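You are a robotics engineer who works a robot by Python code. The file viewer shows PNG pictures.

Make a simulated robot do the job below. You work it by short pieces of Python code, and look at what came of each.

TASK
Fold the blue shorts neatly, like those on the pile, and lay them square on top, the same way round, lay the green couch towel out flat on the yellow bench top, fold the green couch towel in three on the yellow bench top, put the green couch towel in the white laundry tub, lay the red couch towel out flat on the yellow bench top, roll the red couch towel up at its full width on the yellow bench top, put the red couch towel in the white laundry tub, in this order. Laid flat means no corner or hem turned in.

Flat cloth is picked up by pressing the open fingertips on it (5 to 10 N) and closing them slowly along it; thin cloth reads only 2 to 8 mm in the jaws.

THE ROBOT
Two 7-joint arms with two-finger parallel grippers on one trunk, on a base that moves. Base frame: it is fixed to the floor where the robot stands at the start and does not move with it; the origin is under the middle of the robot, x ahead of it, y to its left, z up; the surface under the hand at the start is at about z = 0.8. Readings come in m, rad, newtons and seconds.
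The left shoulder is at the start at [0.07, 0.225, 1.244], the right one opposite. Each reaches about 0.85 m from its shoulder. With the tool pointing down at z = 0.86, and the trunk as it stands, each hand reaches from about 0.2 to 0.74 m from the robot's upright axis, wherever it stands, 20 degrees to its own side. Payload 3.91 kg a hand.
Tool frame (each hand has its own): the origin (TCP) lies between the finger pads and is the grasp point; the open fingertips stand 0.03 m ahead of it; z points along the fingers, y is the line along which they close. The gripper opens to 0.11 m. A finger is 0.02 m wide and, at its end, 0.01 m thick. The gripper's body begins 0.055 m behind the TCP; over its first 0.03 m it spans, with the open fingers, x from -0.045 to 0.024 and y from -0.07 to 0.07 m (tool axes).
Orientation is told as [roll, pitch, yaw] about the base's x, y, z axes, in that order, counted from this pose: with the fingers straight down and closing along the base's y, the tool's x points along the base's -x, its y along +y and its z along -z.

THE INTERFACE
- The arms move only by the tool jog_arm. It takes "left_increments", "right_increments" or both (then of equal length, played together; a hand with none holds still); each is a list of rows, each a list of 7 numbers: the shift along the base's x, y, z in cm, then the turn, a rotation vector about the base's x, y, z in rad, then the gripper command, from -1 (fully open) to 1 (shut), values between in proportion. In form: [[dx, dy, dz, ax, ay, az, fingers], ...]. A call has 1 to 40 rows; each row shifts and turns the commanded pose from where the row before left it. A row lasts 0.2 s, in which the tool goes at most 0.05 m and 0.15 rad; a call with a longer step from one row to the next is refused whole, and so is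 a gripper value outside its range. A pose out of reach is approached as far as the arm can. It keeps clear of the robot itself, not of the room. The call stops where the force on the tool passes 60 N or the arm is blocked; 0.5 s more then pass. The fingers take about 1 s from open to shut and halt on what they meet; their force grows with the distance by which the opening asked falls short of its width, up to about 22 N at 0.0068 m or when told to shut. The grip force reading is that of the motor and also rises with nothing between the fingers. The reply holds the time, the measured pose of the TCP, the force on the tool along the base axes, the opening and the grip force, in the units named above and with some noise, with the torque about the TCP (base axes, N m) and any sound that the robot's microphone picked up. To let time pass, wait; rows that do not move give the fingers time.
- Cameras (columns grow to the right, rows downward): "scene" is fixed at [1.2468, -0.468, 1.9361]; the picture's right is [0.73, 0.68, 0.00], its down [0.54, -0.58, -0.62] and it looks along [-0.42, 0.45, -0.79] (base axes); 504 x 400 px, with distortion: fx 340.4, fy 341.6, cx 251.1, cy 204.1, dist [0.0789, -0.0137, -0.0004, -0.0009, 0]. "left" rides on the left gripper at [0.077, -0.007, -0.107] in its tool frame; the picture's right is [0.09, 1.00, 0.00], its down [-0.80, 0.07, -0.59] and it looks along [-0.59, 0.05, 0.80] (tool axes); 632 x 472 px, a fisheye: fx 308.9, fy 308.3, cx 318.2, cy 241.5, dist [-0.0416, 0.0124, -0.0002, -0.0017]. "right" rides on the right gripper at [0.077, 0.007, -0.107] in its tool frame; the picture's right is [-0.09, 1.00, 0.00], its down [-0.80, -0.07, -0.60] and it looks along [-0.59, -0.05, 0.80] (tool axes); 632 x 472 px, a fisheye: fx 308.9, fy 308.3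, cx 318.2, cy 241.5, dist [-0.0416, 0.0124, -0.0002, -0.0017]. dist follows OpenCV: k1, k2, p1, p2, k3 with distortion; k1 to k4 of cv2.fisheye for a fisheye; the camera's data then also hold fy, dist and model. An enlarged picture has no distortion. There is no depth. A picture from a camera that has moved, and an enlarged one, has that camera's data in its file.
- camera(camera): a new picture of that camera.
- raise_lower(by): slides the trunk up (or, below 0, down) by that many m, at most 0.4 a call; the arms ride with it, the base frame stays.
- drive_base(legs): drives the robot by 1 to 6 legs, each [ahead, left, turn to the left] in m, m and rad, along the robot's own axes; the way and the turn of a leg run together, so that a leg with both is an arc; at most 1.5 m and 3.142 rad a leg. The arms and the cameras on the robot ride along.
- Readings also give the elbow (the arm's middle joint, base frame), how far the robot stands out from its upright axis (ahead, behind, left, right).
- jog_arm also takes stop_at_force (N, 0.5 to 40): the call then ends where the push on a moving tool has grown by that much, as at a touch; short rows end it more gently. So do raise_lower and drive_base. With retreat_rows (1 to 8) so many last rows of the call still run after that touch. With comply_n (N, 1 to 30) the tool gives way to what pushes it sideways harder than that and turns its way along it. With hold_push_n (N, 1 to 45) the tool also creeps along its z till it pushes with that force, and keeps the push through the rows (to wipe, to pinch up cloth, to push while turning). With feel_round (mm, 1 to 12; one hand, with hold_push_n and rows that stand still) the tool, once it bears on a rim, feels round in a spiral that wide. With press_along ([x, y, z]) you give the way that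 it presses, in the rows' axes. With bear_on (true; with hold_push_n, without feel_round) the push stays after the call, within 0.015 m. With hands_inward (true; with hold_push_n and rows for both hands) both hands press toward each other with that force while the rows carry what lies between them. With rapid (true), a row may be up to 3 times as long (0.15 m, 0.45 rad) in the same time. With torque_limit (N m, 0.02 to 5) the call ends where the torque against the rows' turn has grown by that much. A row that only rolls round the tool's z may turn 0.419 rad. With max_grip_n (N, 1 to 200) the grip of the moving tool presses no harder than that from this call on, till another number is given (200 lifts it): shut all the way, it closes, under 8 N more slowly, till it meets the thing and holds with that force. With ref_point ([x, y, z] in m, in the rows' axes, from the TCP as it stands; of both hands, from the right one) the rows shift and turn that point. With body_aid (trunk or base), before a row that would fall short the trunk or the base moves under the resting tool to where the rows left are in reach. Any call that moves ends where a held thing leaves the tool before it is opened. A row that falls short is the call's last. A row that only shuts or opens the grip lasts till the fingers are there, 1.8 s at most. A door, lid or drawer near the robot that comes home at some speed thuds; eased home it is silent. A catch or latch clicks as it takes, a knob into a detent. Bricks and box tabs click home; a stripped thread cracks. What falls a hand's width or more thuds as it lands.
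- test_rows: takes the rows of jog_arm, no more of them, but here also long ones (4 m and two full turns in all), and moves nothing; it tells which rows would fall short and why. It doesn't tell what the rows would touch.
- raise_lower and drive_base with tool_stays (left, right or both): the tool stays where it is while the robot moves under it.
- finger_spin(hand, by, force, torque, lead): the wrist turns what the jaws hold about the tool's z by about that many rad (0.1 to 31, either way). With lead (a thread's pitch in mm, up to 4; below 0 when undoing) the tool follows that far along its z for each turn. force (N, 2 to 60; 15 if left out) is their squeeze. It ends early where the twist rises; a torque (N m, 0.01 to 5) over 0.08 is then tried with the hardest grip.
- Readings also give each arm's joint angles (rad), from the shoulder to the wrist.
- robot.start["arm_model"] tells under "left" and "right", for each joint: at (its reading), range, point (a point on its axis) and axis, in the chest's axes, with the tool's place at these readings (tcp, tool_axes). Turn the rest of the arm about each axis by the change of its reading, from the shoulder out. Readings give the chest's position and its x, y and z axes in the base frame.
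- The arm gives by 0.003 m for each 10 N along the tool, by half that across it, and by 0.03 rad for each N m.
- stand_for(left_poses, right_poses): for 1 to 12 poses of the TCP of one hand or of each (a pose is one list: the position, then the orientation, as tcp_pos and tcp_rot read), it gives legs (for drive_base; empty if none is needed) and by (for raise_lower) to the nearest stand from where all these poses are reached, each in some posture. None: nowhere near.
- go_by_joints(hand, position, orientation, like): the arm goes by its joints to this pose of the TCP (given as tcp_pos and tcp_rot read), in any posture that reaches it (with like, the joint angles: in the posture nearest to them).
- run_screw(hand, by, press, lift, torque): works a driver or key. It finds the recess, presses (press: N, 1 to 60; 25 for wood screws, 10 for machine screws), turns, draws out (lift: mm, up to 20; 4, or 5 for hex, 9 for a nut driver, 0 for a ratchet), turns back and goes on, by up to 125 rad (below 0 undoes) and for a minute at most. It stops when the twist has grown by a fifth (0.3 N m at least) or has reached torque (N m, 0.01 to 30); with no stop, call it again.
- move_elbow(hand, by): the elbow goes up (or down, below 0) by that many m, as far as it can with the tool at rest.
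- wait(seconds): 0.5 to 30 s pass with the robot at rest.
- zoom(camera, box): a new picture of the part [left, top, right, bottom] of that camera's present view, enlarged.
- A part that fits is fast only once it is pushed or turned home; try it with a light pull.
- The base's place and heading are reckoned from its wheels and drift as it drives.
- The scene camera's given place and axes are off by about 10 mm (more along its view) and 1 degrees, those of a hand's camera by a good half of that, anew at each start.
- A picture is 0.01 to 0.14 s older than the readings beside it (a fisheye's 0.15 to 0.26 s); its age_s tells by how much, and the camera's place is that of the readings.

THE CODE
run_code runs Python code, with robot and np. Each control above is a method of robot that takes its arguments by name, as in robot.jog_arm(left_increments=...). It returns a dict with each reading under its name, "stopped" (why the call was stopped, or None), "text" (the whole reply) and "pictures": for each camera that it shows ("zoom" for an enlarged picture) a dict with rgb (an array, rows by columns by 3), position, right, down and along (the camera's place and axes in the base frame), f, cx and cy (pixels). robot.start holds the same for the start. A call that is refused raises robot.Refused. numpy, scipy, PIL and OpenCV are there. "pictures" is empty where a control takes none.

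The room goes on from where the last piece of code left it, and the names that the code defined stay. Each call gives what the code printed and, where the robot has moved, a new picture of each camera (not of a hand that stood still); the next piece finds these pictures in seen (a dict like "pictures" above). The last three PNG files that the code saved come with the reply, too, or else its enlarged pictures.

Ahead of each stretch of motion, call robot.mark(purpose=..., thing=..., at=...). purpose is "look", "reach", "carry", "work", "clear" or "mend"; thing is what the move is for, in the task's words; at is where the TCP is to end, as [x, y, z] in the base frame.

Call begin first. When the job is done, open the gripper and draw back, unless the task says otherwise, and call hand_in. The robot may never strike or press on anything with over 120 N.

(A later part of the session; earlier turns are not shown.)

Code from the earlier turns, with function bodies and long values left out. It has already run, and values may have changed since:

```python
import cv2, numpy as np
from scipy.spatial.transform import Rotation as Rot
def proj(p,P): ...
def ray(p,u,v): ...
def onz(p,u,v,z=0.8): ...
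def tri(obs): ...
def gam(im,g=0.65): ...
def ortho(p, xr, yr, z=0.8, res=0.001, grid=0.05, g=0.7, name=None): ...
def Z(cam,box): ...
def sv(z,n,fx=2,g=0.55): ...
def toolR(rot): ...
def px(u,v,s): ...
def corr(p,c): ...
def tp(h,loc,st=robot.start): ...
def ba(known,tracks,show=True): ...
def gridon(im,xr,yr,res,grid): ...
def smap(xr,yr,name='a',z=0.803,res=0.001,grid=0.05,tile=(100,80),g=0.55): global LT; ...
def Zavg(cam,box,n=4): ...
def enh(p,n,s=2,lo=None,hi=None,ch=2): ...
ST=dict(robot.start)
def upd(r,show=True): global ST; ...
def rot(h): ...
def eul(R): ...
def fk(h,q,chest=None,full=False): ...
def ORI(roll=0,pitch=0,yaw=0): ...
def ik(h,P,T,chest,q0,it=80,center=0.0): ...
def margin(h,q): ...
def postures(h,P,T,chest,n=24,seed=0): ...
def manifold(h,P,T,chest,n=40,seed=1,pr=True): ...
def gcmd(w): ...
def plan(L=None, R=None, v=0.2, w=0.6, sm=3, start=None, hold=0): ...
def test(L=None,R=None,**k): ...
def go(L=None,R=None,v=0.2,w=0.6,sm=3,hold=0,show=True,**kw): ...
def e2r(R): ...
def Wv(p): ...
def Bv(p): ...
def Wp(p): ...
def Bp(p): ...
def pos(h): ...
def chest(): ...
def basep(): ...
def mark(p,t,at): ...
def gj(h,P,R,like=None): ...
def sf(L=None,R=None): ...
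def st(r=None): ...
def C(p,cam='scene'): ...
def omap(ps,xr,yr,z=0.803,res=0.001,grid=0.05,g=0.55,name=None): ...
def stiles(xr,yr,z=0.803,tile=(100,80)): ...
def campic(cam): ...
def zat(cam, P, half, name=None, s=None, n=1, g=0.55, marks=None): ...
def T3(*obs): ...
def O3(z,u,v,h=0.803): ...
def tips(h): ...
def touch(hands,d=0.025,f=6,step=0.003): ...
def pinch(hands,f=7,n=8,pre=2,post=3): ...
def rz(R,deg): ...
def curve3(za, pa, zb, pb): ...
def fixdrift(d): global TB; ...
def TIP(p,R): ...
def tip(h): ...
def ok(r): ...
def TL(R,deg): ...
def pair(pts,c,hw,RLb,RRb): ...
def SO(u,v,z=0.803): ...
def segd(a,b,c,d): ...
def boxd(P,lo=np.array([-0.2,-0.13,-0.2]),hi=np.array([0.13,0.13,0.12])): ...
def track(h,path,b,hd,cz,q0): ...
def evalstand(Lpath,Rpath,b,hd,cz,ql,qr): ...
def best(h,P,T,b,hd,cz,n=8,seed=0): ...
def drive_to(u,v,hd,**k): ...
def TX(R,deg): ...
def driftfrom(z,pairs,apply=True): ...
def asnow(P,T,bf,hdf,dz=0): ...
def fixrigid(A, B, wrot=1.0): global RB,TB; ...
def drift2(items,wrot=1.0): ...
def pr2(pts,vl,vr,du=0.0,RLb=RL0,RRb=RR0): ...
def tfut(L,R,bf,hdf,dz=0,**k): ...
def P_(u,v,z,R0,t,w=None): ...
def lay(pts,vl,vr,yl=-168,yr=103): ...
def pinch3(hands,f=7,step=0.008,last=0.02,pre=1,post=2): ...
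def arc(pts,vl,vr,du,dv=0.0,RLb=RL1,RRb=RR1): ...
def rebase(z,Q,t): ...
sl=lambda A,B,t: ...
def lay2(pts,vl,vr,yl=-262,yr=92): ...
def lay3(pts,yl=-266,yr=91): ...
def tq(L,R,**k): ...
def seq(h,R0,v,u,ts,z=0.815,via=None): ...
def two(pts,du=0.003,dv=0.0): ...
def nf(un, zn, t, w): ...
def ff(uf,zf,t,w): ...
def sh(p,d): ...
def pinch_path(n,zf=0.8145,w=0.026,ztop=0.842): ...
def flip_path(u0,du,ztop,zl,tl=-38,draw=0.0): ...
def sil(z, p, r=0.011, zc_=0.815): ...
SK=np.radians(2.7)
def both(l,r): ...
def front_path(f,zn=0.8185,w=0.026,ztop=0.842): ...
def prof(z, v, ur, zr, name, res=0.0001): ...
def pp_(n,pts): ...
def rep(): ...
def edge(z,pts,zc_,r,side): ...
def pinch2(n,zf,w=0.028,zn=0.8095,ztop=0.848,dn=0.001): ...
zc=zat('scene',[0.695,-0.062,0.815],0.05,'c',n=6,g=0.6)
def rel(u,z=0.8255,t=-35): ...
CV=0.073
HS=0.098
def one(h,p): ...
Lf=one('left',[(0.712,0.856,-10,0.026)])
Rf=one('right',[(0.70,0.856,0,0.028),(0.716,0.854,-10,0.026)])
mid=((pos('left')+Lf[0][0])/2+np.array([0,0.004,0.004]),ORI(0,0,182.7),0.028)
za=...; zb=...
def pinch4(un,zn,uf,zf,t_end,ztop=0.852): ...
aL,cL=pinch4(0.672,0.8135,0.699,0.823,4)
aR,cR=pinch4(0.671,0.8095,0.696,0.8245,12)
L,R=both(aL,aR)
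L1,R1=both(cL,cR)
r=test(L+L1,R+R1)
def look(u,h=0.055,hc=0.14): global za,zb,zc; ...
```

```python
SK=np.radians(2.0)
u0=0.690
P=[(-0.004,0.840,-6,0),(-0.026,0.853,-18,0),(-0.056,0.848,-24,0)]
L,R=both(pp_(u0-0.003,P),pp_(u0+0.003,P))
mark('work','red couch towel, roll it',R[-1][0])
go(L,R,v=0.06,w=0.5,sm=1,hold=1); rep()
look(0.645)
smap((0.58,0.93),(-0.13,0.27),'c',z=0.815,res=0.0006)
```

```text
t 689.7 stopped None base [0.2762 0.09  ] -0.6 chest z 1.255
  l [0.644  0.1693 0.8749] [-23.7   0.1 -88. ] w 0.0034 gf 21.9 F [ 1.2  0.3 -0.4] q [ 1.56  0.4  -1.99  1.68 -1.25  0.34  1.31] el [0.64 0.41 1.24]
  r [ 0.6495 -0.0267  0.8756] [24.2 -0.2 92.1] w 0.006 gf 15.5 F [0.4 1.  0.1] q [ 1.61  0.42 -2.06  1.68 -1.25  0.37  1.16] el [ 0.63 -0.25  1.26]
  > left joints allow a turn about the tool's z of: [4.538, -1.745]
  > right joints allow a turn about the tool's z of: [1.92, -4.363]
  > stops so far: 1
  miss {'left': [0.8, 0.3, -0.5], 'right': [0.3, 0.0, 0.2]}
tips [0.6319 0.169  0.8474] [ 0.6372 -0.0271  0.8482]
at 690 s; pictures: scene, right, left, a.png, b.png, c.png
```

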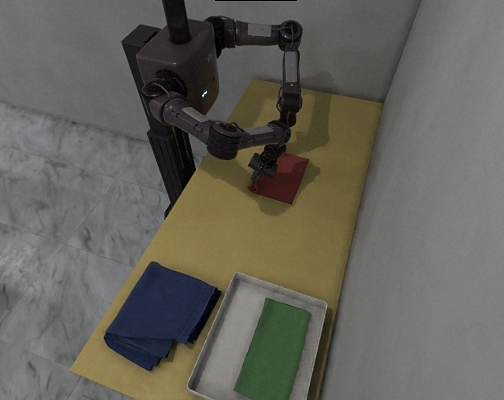

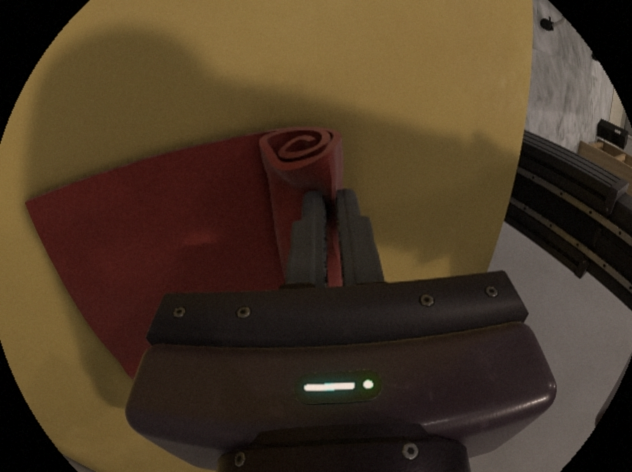

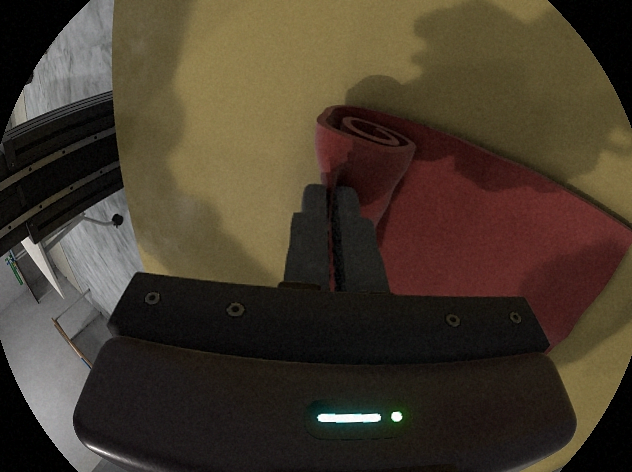

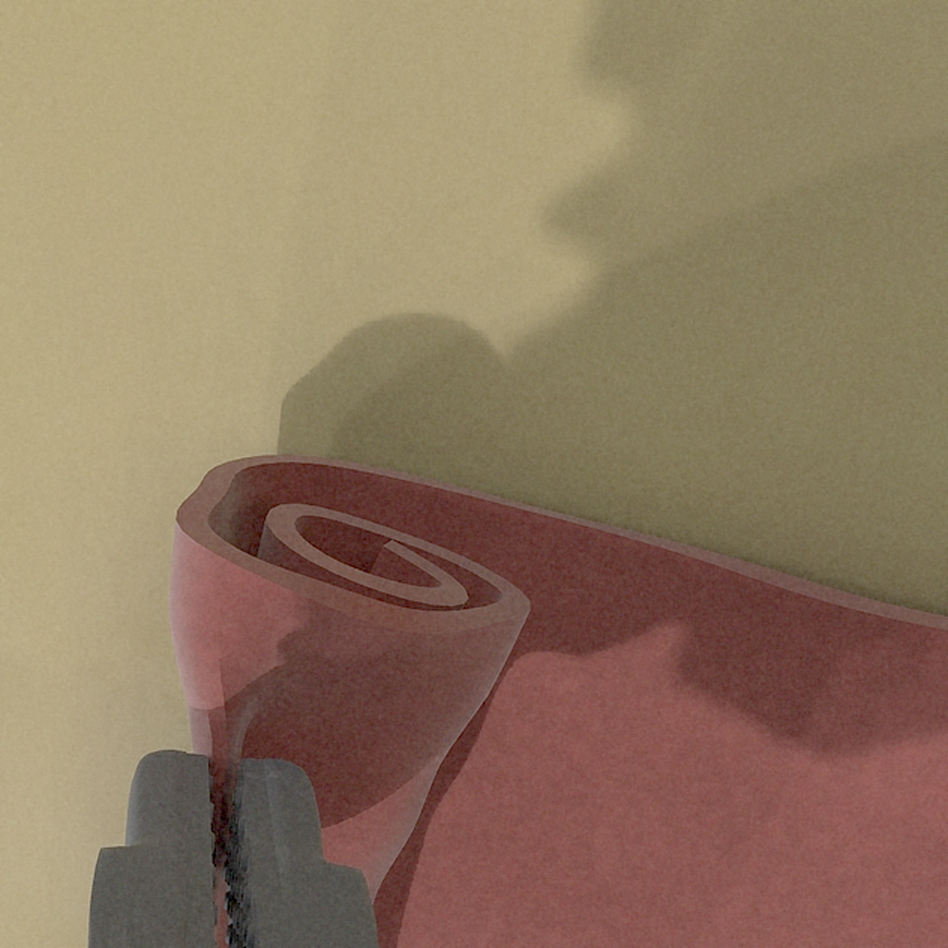

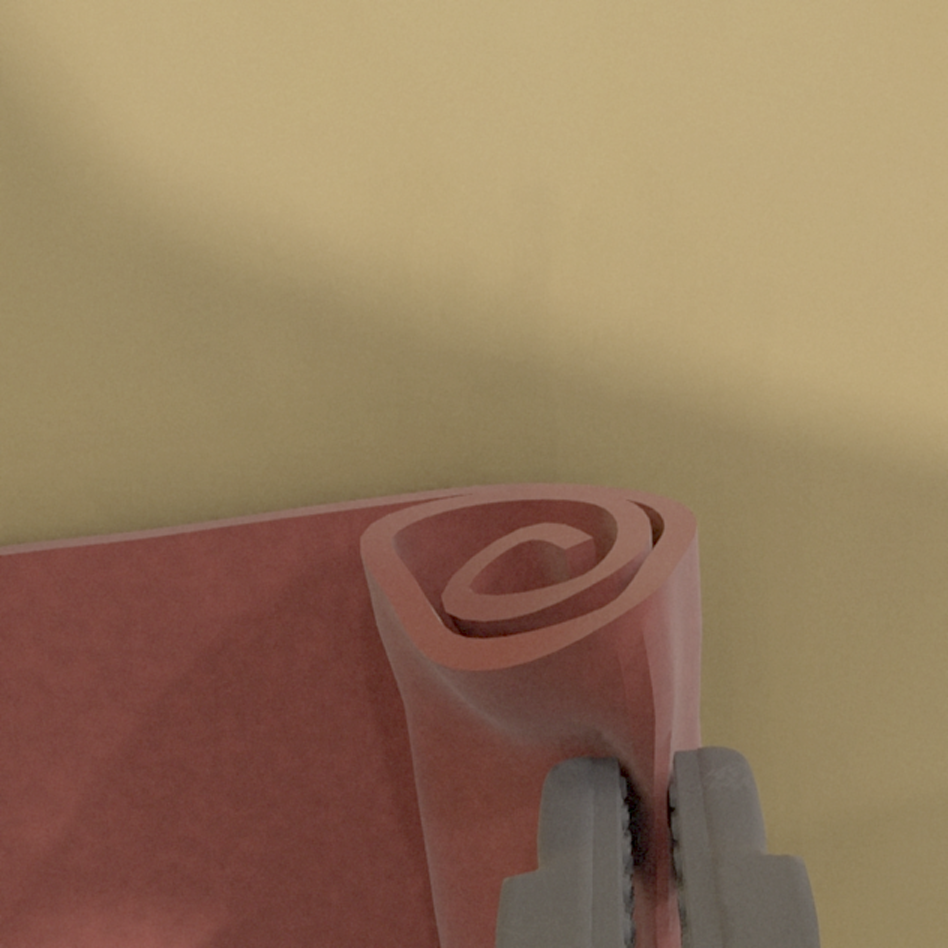

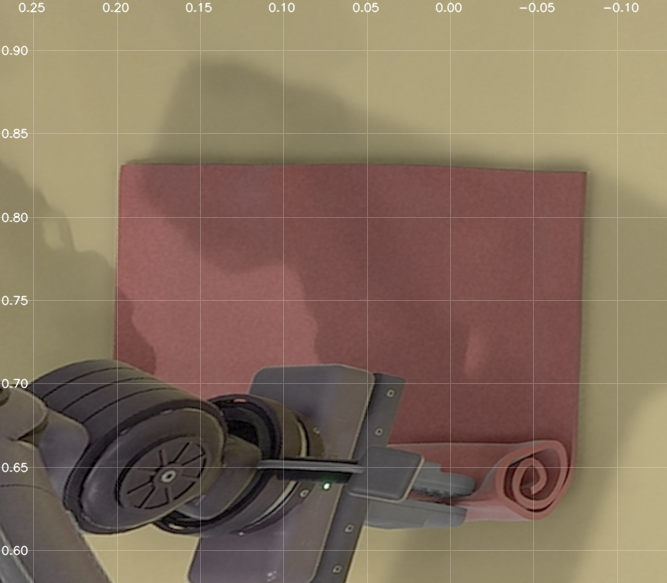

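```python
SK=np.radians(0.0); CV=0.070
PL=[(0.650,0.844,-30,0),(0.678,0.839,-35,0),(0.697,0.829,-36,0)]
PR=[(0.653,0.844,-30,0),(0.680,0.839,-35,0),(0.698,0.829,-36,0)]
L,R=both(PL,PR)
mark('work','red couch towel, roll it',R[-1][0])
go(L,R,v=0.06,w=0.5,sm=1,show=False); print(ST['stopped']); rep()
z1=zat('scene',[0.68,0.06,0.815],0.14,'d',n=1)
L,R=both(rel(0.697,0.829,-36),rel(0.698,0.829,-36))
mark('reach','red couch towel, back of the roll',R[-1][0])
go(L[:1],R[:1],v=0.03,hold=1,show=False)
go(L[1:],R[1:],v=0.08,w=0.6,sm=1,hold=1)
look(0.68)
smap((0.58,0.90),(-0.13,0.27),'c',z=0.815,res=0.0006)
```

```text
None
tips [0.6974 0.1676 0.8285] [ 0.6986 -0.0277  0.8283]
t 695.2 stopped None base [0.2762 0.09  ] -0.6 chest z 1.2537
  l [0.6616 0.1688 0.8871] [  8.4  -0.1 -90.1] w 0.0283 gf 0.0 F [ 0.2 -0.8 -0.5] q [ 1.74  0.42 -2.14  2.06 -1.06 -0.23  1.58] el [0.63 0.42 1.29]
  r [ 0.6637 -0.0279  0.8866] [-7.7  0.3 89.9] w 0.0283 gf 0.1 F [1.1 0.5 0.3] q [ 1.75  0.52 -2.16  2.09 -1.05 -0.23  1.48] el [ 0.61 -0.28  1.29]
  > left joints allow a turn about the tool's z of: [4.712, -1.571]
  > right joints allow a turn about the tool's z of: [1.571, -4.538]
  > stops so far: 1
  miss {'left': [-1.2, 0.8, 0.4], 'right': [-0.1, 0.1, -0.1]}
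at 695 s; pictures: scene, right, left, a.png, b.png, c.png
```

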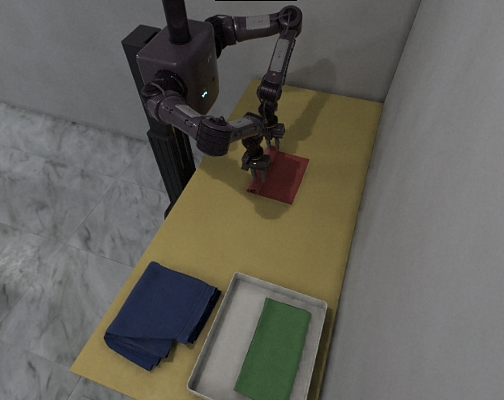

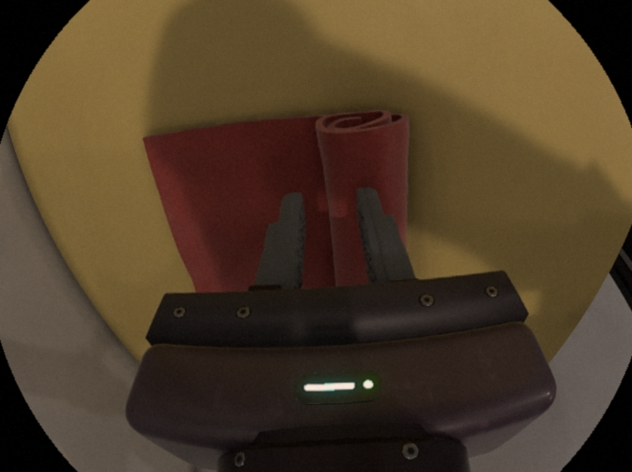

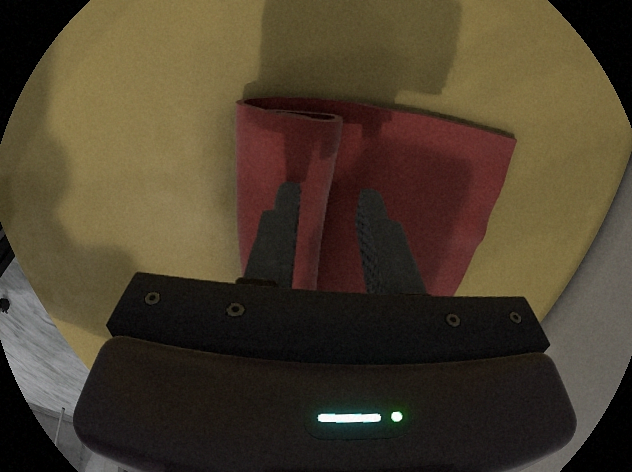

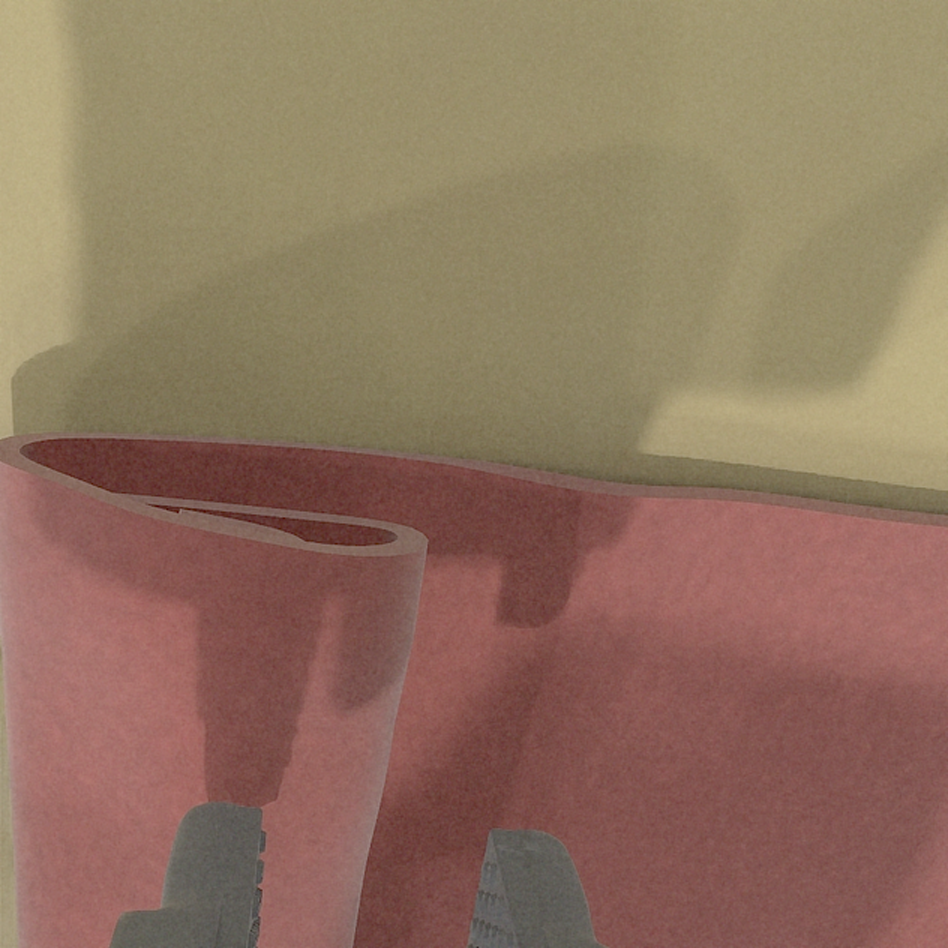

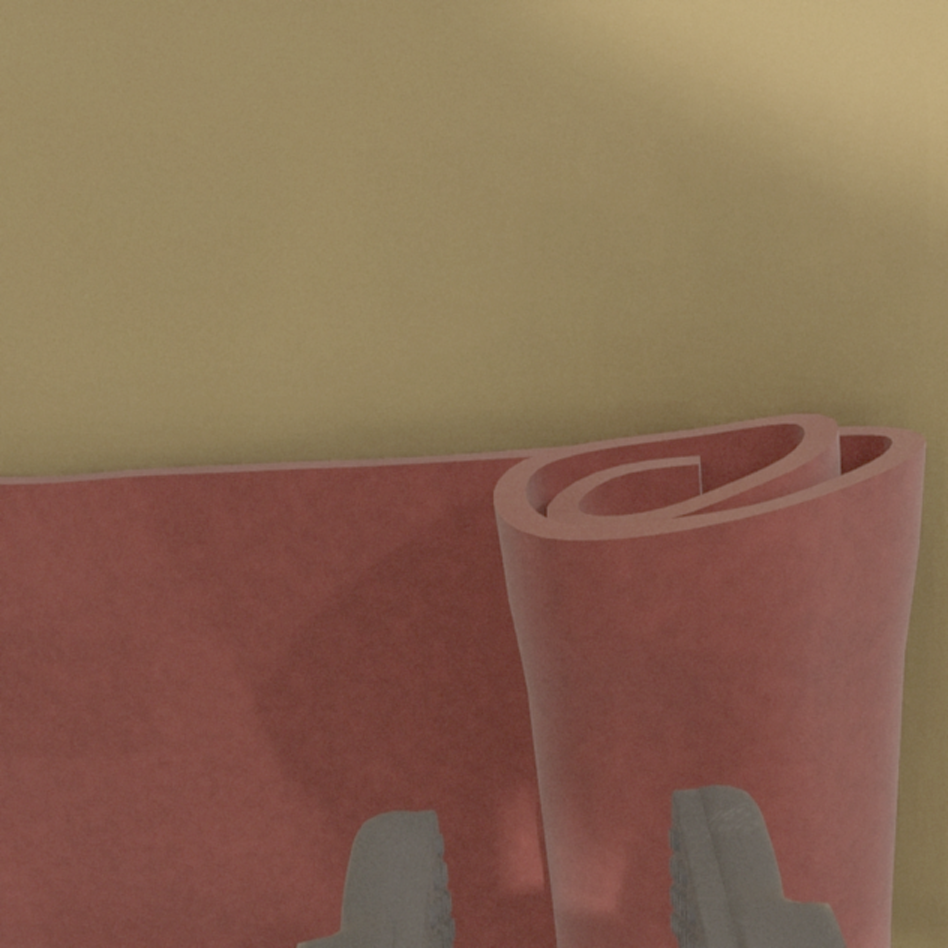

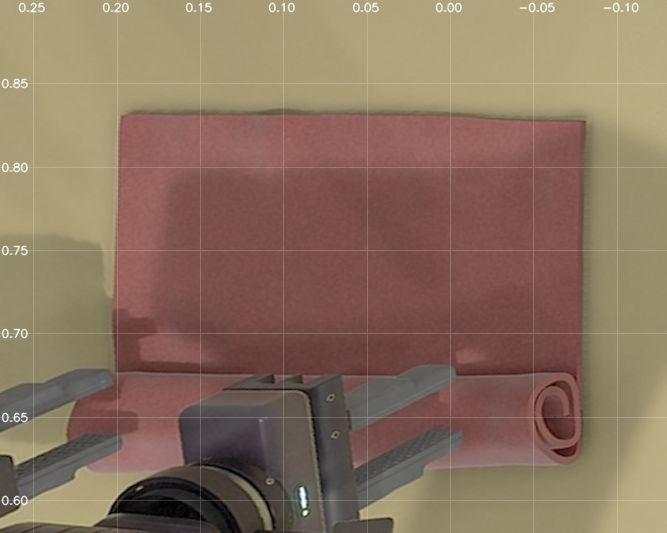

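```python
rep()
```

```text
tips [0.666  0.1688 0.8574] [ 0.6677 -0.0281  0.8569]
at 695 s; pictures: none, as the robot has not moved
```

```python
look(0.648,h=0.06)
smap((0.58,0.87),(-0.12,0.24),'c',z=0.815,res=0.0006)
```

```text
at 695 s; pictures: a.png, b.png, c.png
```

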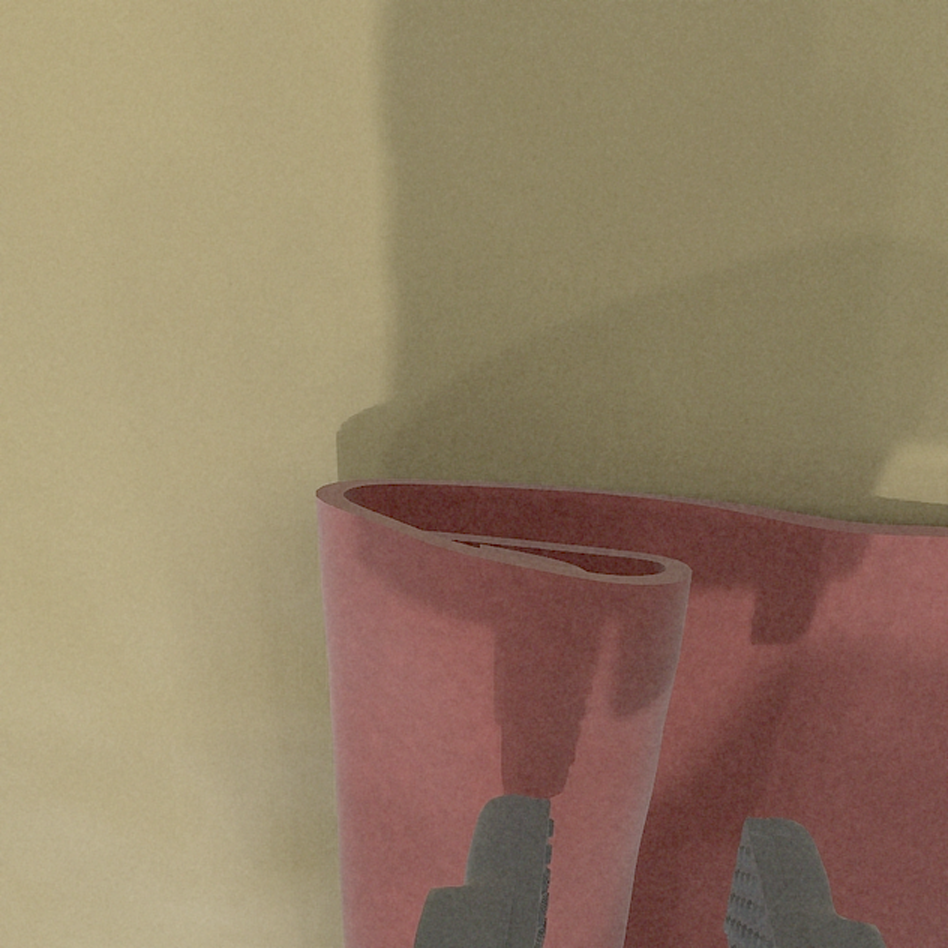

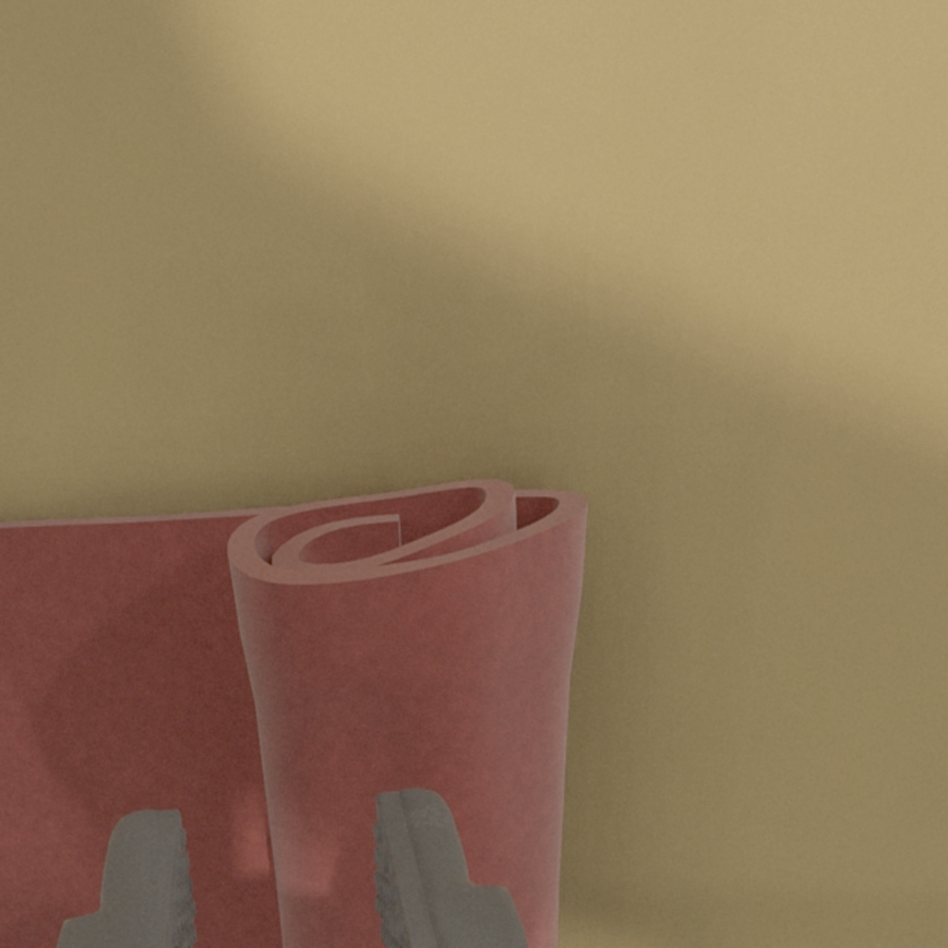

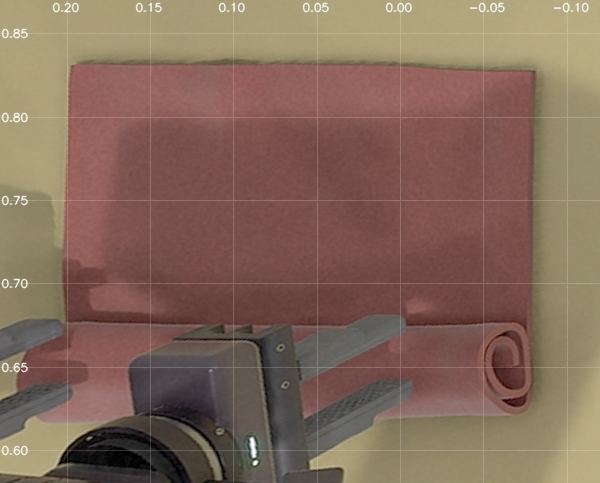

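```python
zr=zat('scene',[0.65,-0.076,0.82],0.05,'a',n=6)
prof(zr,-0.078,(0.60,0.71),(0.795,0.86),'b')
prof(zb,-0.078,(0.60,0.71),(0.795,0.86),'c')
```

```text
at 695 s; pictures: a.png, b.png, c.png
```

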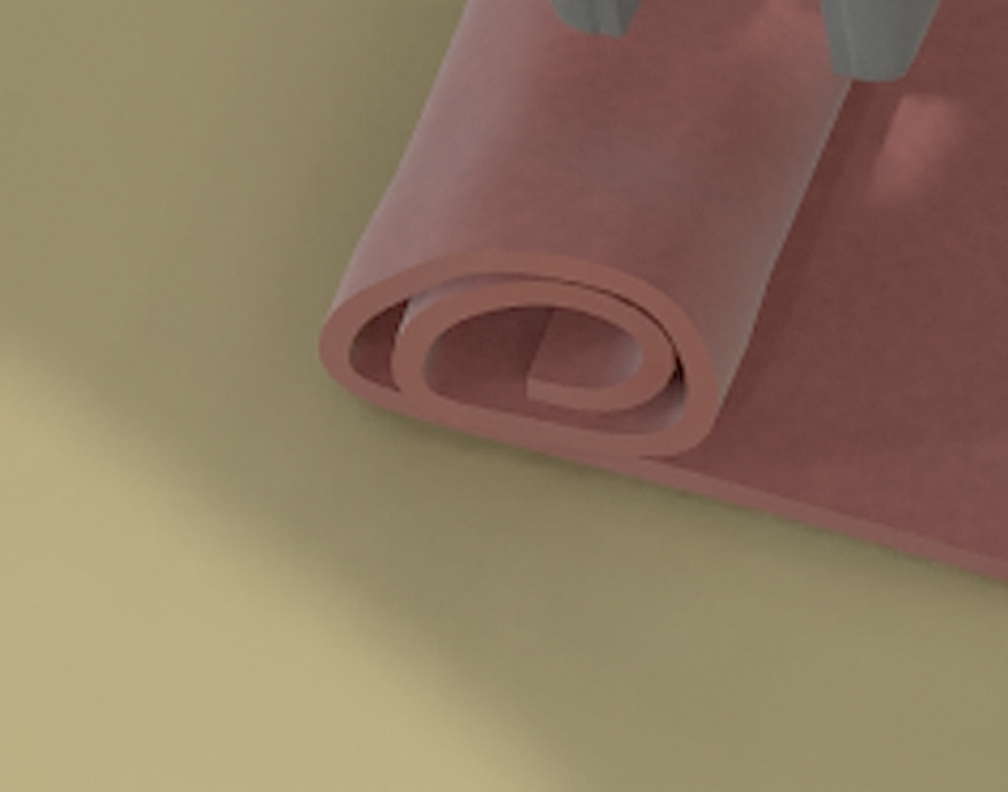

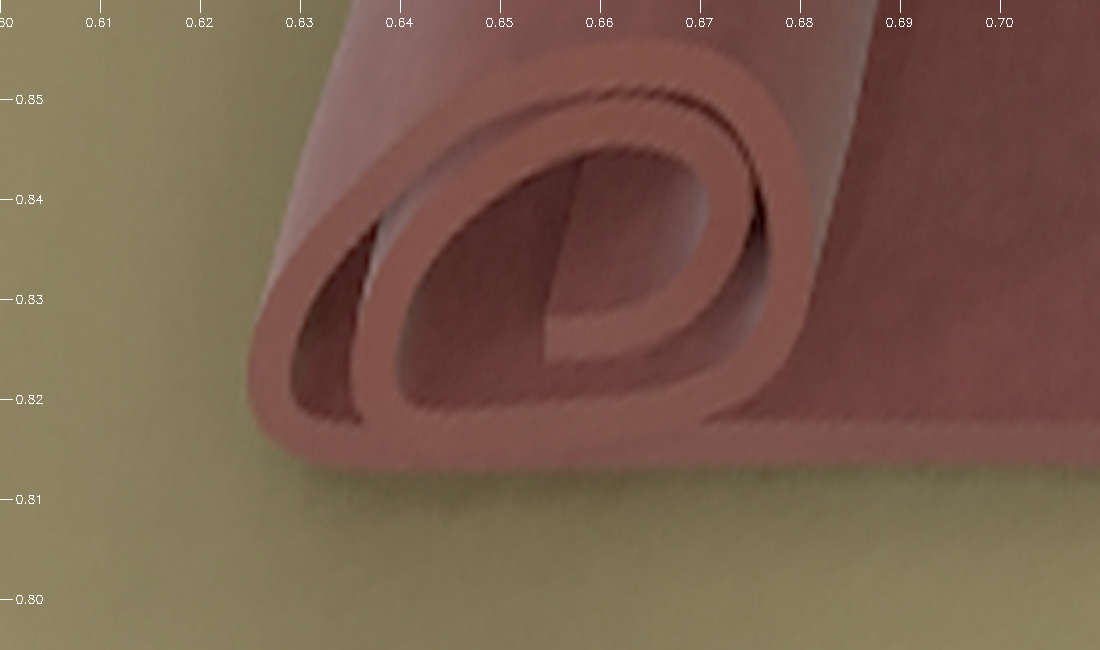

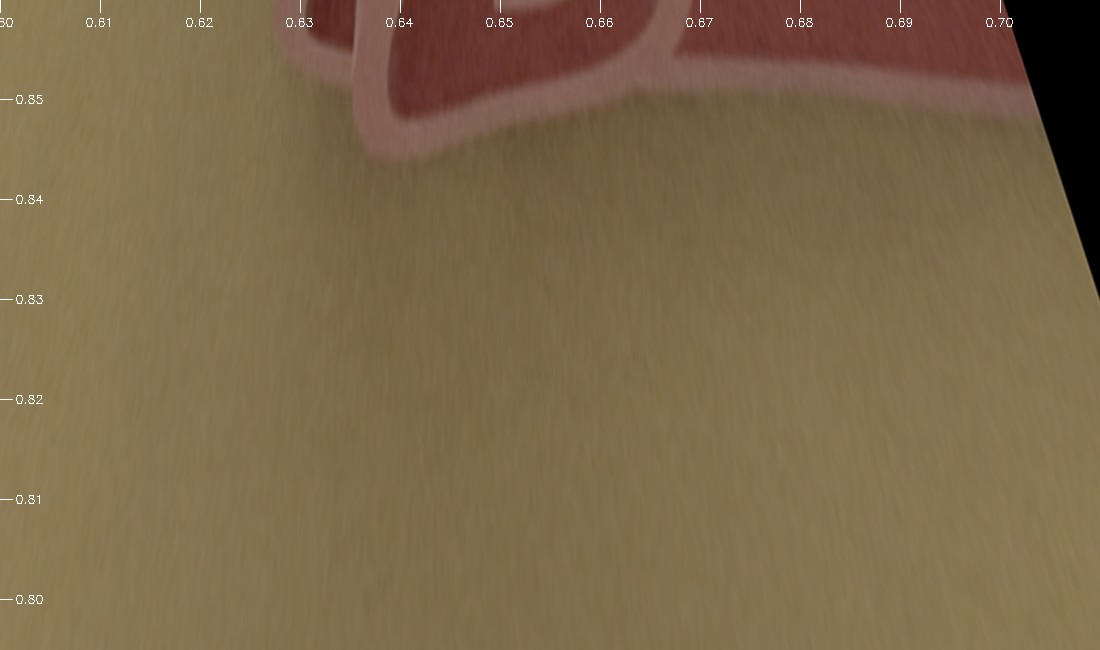

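```python
def deep(n,B=0.036,zs=0.8225,t0=35,ztop=0.842):
    w0=(B+0.002)/np.cos(np.radians(t0))
    app=[nf(n-0.004,ztop,t0-7,w0),nf(n-0.002,0.8095,t0,w0)]
    cl=[nf(n+0.006,0.8095,t0,w0-0.012),ff(n+B-0.003,zs,t0-1,0.022),ff(n+B-0.003,zs+0.0015,t0-11,0.011)[:3]+(0,)]
    return app,cl
aL,cL=deep(0.618); aR,cR=deep(0.622)
print(np.round(aL,4),np.round(cL,4))
L,R=both(aL+cL,aR+cR); print(test(L,R)['text'][:400] if isinstance(test(L,R),dict) else '')
```

```text
[[ 0.6345  0.8529 28.      0.0464]
 [ 0.635   0.8228 35.      0.0464]] [[ 0.6381  0.8194 35.      0.0344]
 [ 0.6419  0.8163 34.      0.022 ]
 [ 0.646   0.8218 24.      0.    ]]
9 rows: every row is in reach
9 rows: every row is in reach
every row is in reach
at 695 s; pictures: scene
```

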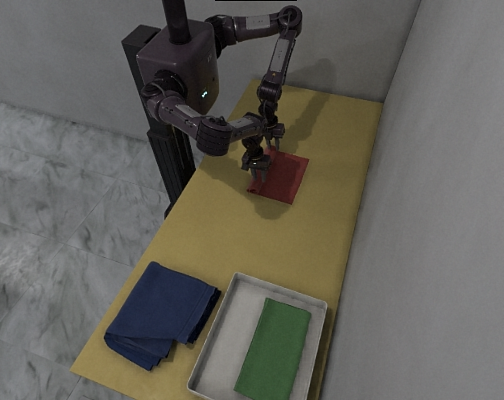

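```python
mark('reach','red couch towel',[0.635,0.07,0.85])
L,R=both(aL,aR); r=go(L,R,v=0.08,w=0.6,sm=2,show=False)
mark('work','red couch towel',[0.635,0.07,0.85])
L,R=both(cL,cR); r=go(L,R,v=0.025,w=0.4,sm=1,hold=3); rep()
look(0.648,h=0.06)
zr=zat('scene',[0.655,-0.076,0.82],0.055,'c',n=4)
```

```text
t 699.9 stopped None base [0.2762 0.09  ] -0.6 chest z 1.2535
  l [0.6342 0.1681 0.8487] [ 24.5  -0.1 -90. ] w 0.0086 gf 20.6 F [-1.2 -0.5 -0.2] q [ 1.62  0.29 -2.26  2.15 -1.06 -0.72  1.81] el [0.64 0.38 1.26]
  r [ 0.6371 -0.0272  0.8497] [-24.3   0.1  90.2] w 0.0104 gf 19.6 F [-0.3  1.   1.3] q [ 1.58  0.49 -2.23  2.19 -1.01 -0.78  1.58] el [ 0.62 -0.27  1.24]
  > left_mean force: [-0.81, -0.92, -0.68]
  > right_mean force: [-0.66, 0.74, 1.17]
  > left joints allow a turn about the tool's z of: [5.061, -1.571]
  > right joints allow a turn about the tool's z of: [1.745, -4.712]
  > stops so far: 1
  miss {'left': [0.4, 0.1, -0.5], 'right': [-0.6, 0.8, 0.5]}
tips [0.6466 0.168  0.8214] [ 0.6495 -0.0273  0.8224]
at 700 s; pictures: scene, right, left, a.png, b.png, c.png
```

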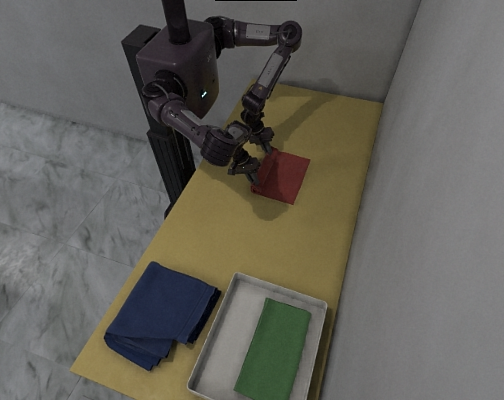

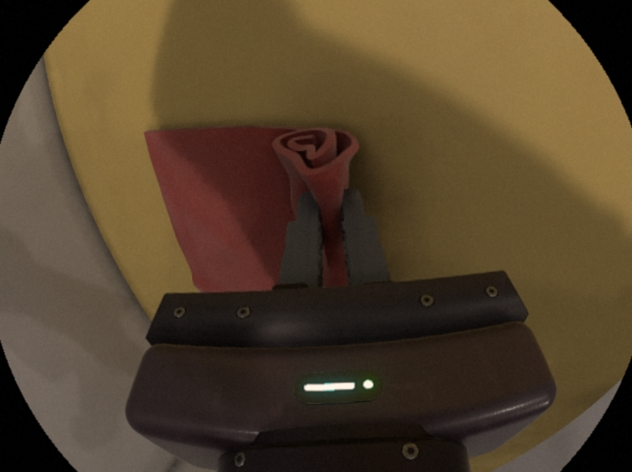

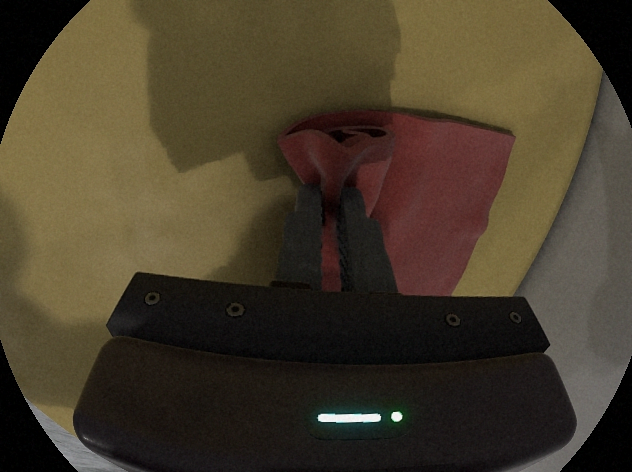

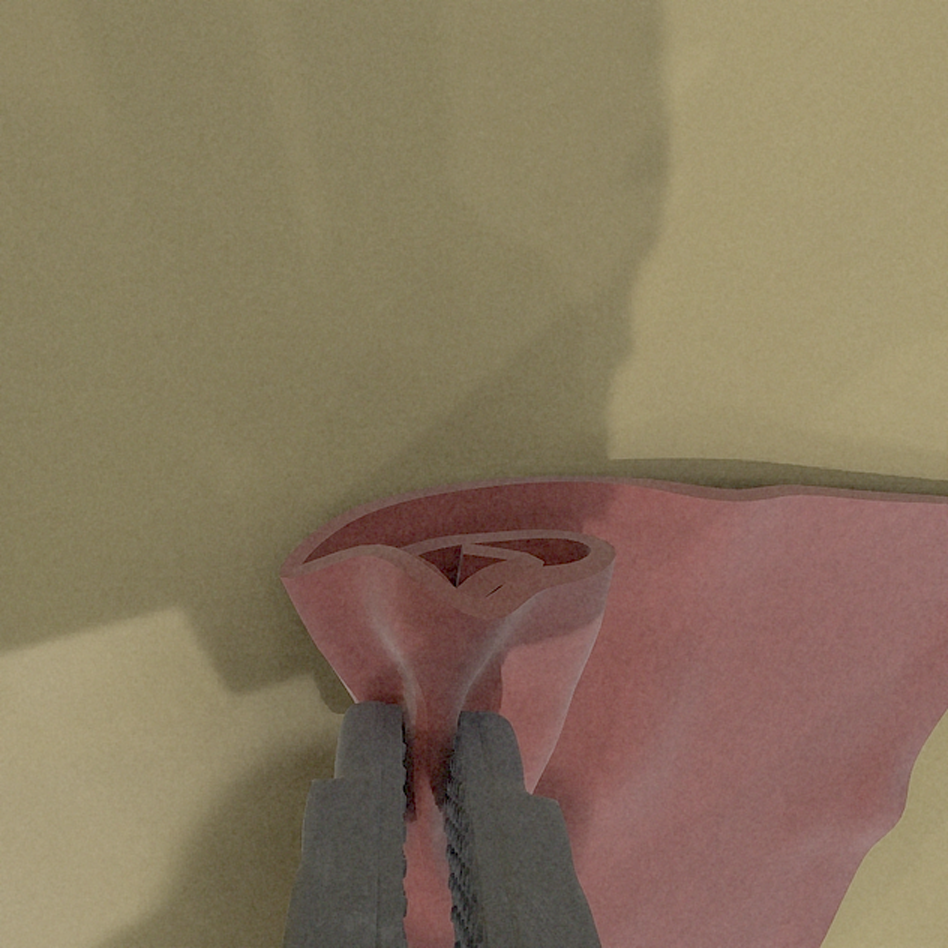

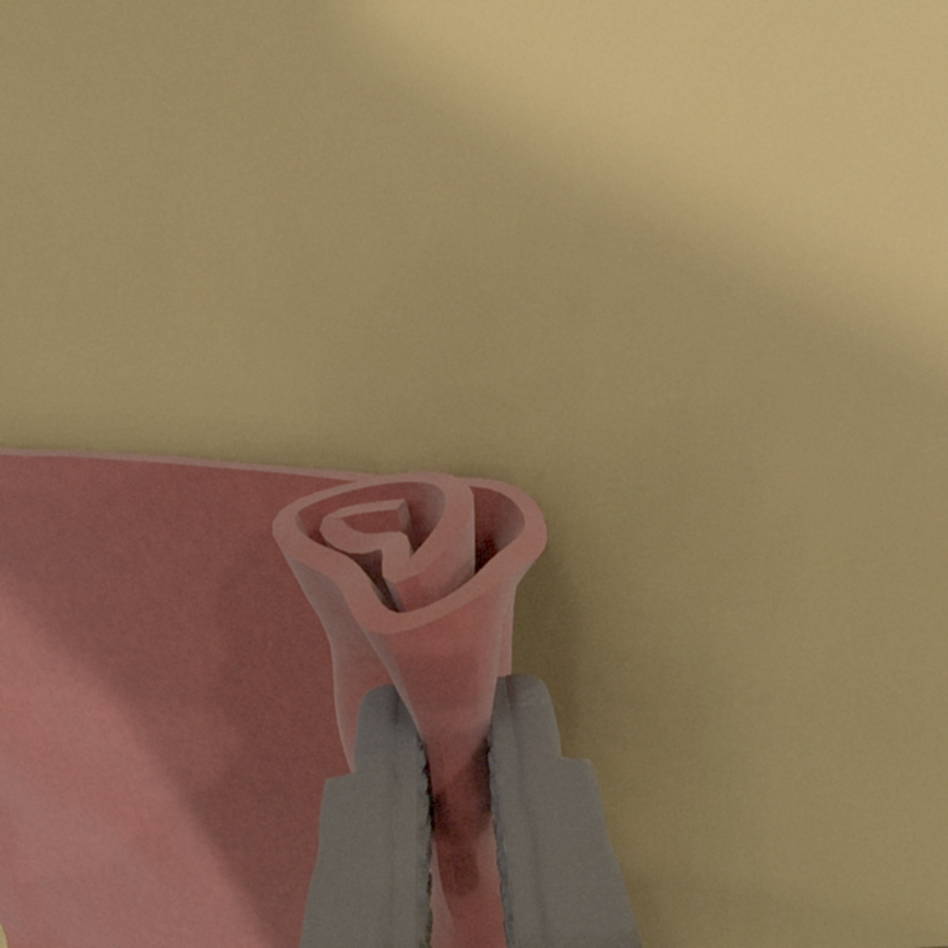

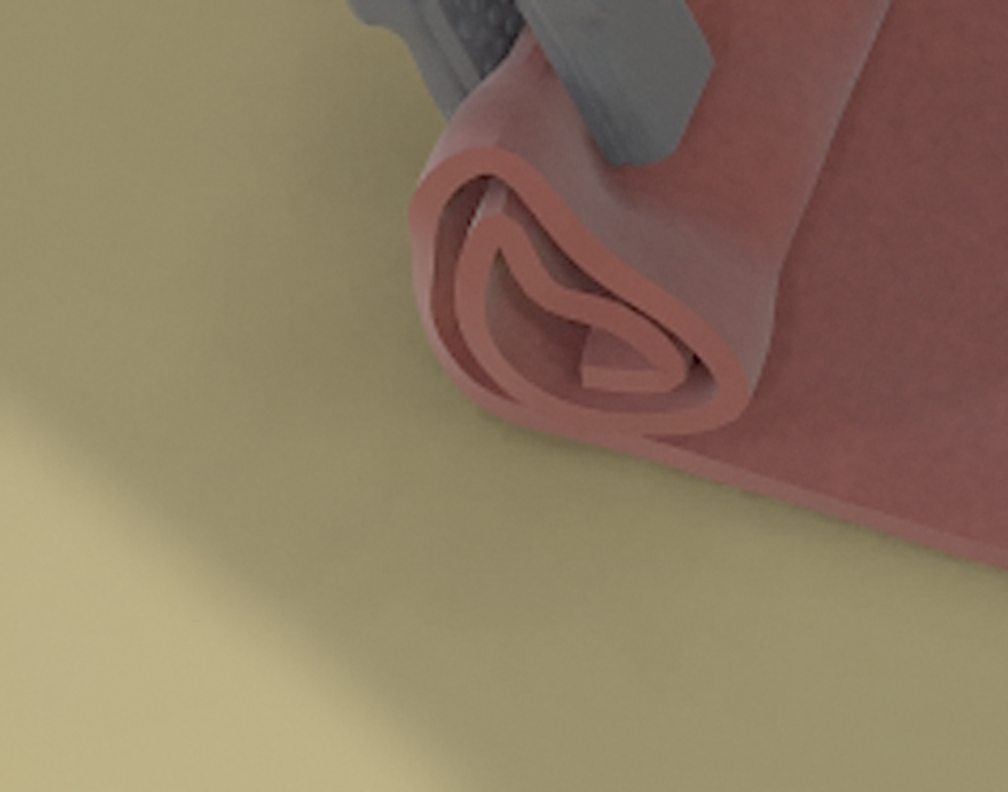

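```python
def arc(u0,d=0.0): return [(u0+0.008,0.837,6,0),(u0+0.027+d*0.4,0.848,-14,0),(u0+0.051+d*0.8,0.844,-29,0),(u0+0.069+d,0.830,-38,0)]
L,R=both(arc(0.647),arc(0.649))
r=test(L,R,v=0.05,w=0.5,sm=2)
if 'every row' in r['text']:
    mark('work','red couch towel',[0.735,0.07,0.854])
    r=go(L,R,v=0.05,w=0.5,sm=2); rep()
    look(0.70,h=0.06)
    zr=zat('scene',[0.70,-0.076,0.82],0.06,'c',n=4)
```

```text
14 rows: every row is in reach
t 703.8 stopped None base [0.2762 0.09  ] -0.6 chest z 1.2536
  l [0.7344 0.1682 0.8535] [-38.2  -0.1 -90.1] w 0.0081 gf 19.2 F [-0.9 -0.5 -1.8] q [ 1.55 -0.1  -2.5   0.87 -1.26  1.1   0.84] el [0.65 0.27 1.23]
  r [ 0.7361 -0.0286  0.8534] [38.1 -0.2 89.7] w 0.0107 gf 20.4 F [ 0.4  1.1 -1.2] q [ 1.55 -0.05 -2.5   0.88 -1.3   1.08  0.75] el [ 0.65 -0.11  1.23]
  > left joints allow a turn about the tool's z of: [3.84, -0.175]
  > right joints allow a turn about the tool's z of: [2.269, -3.84]
  > stops so far: 1
  miss {'left': [-0.1, 0.2, -0.1], 'right': [-0.3, -0.6, -0.2]}
tips [0.7158 0.1681 0.8299] [ 0.7176 -0.0284  0.8298]
at 704 s; pictures: scene, right, left, a.png, b.png, c.png
```

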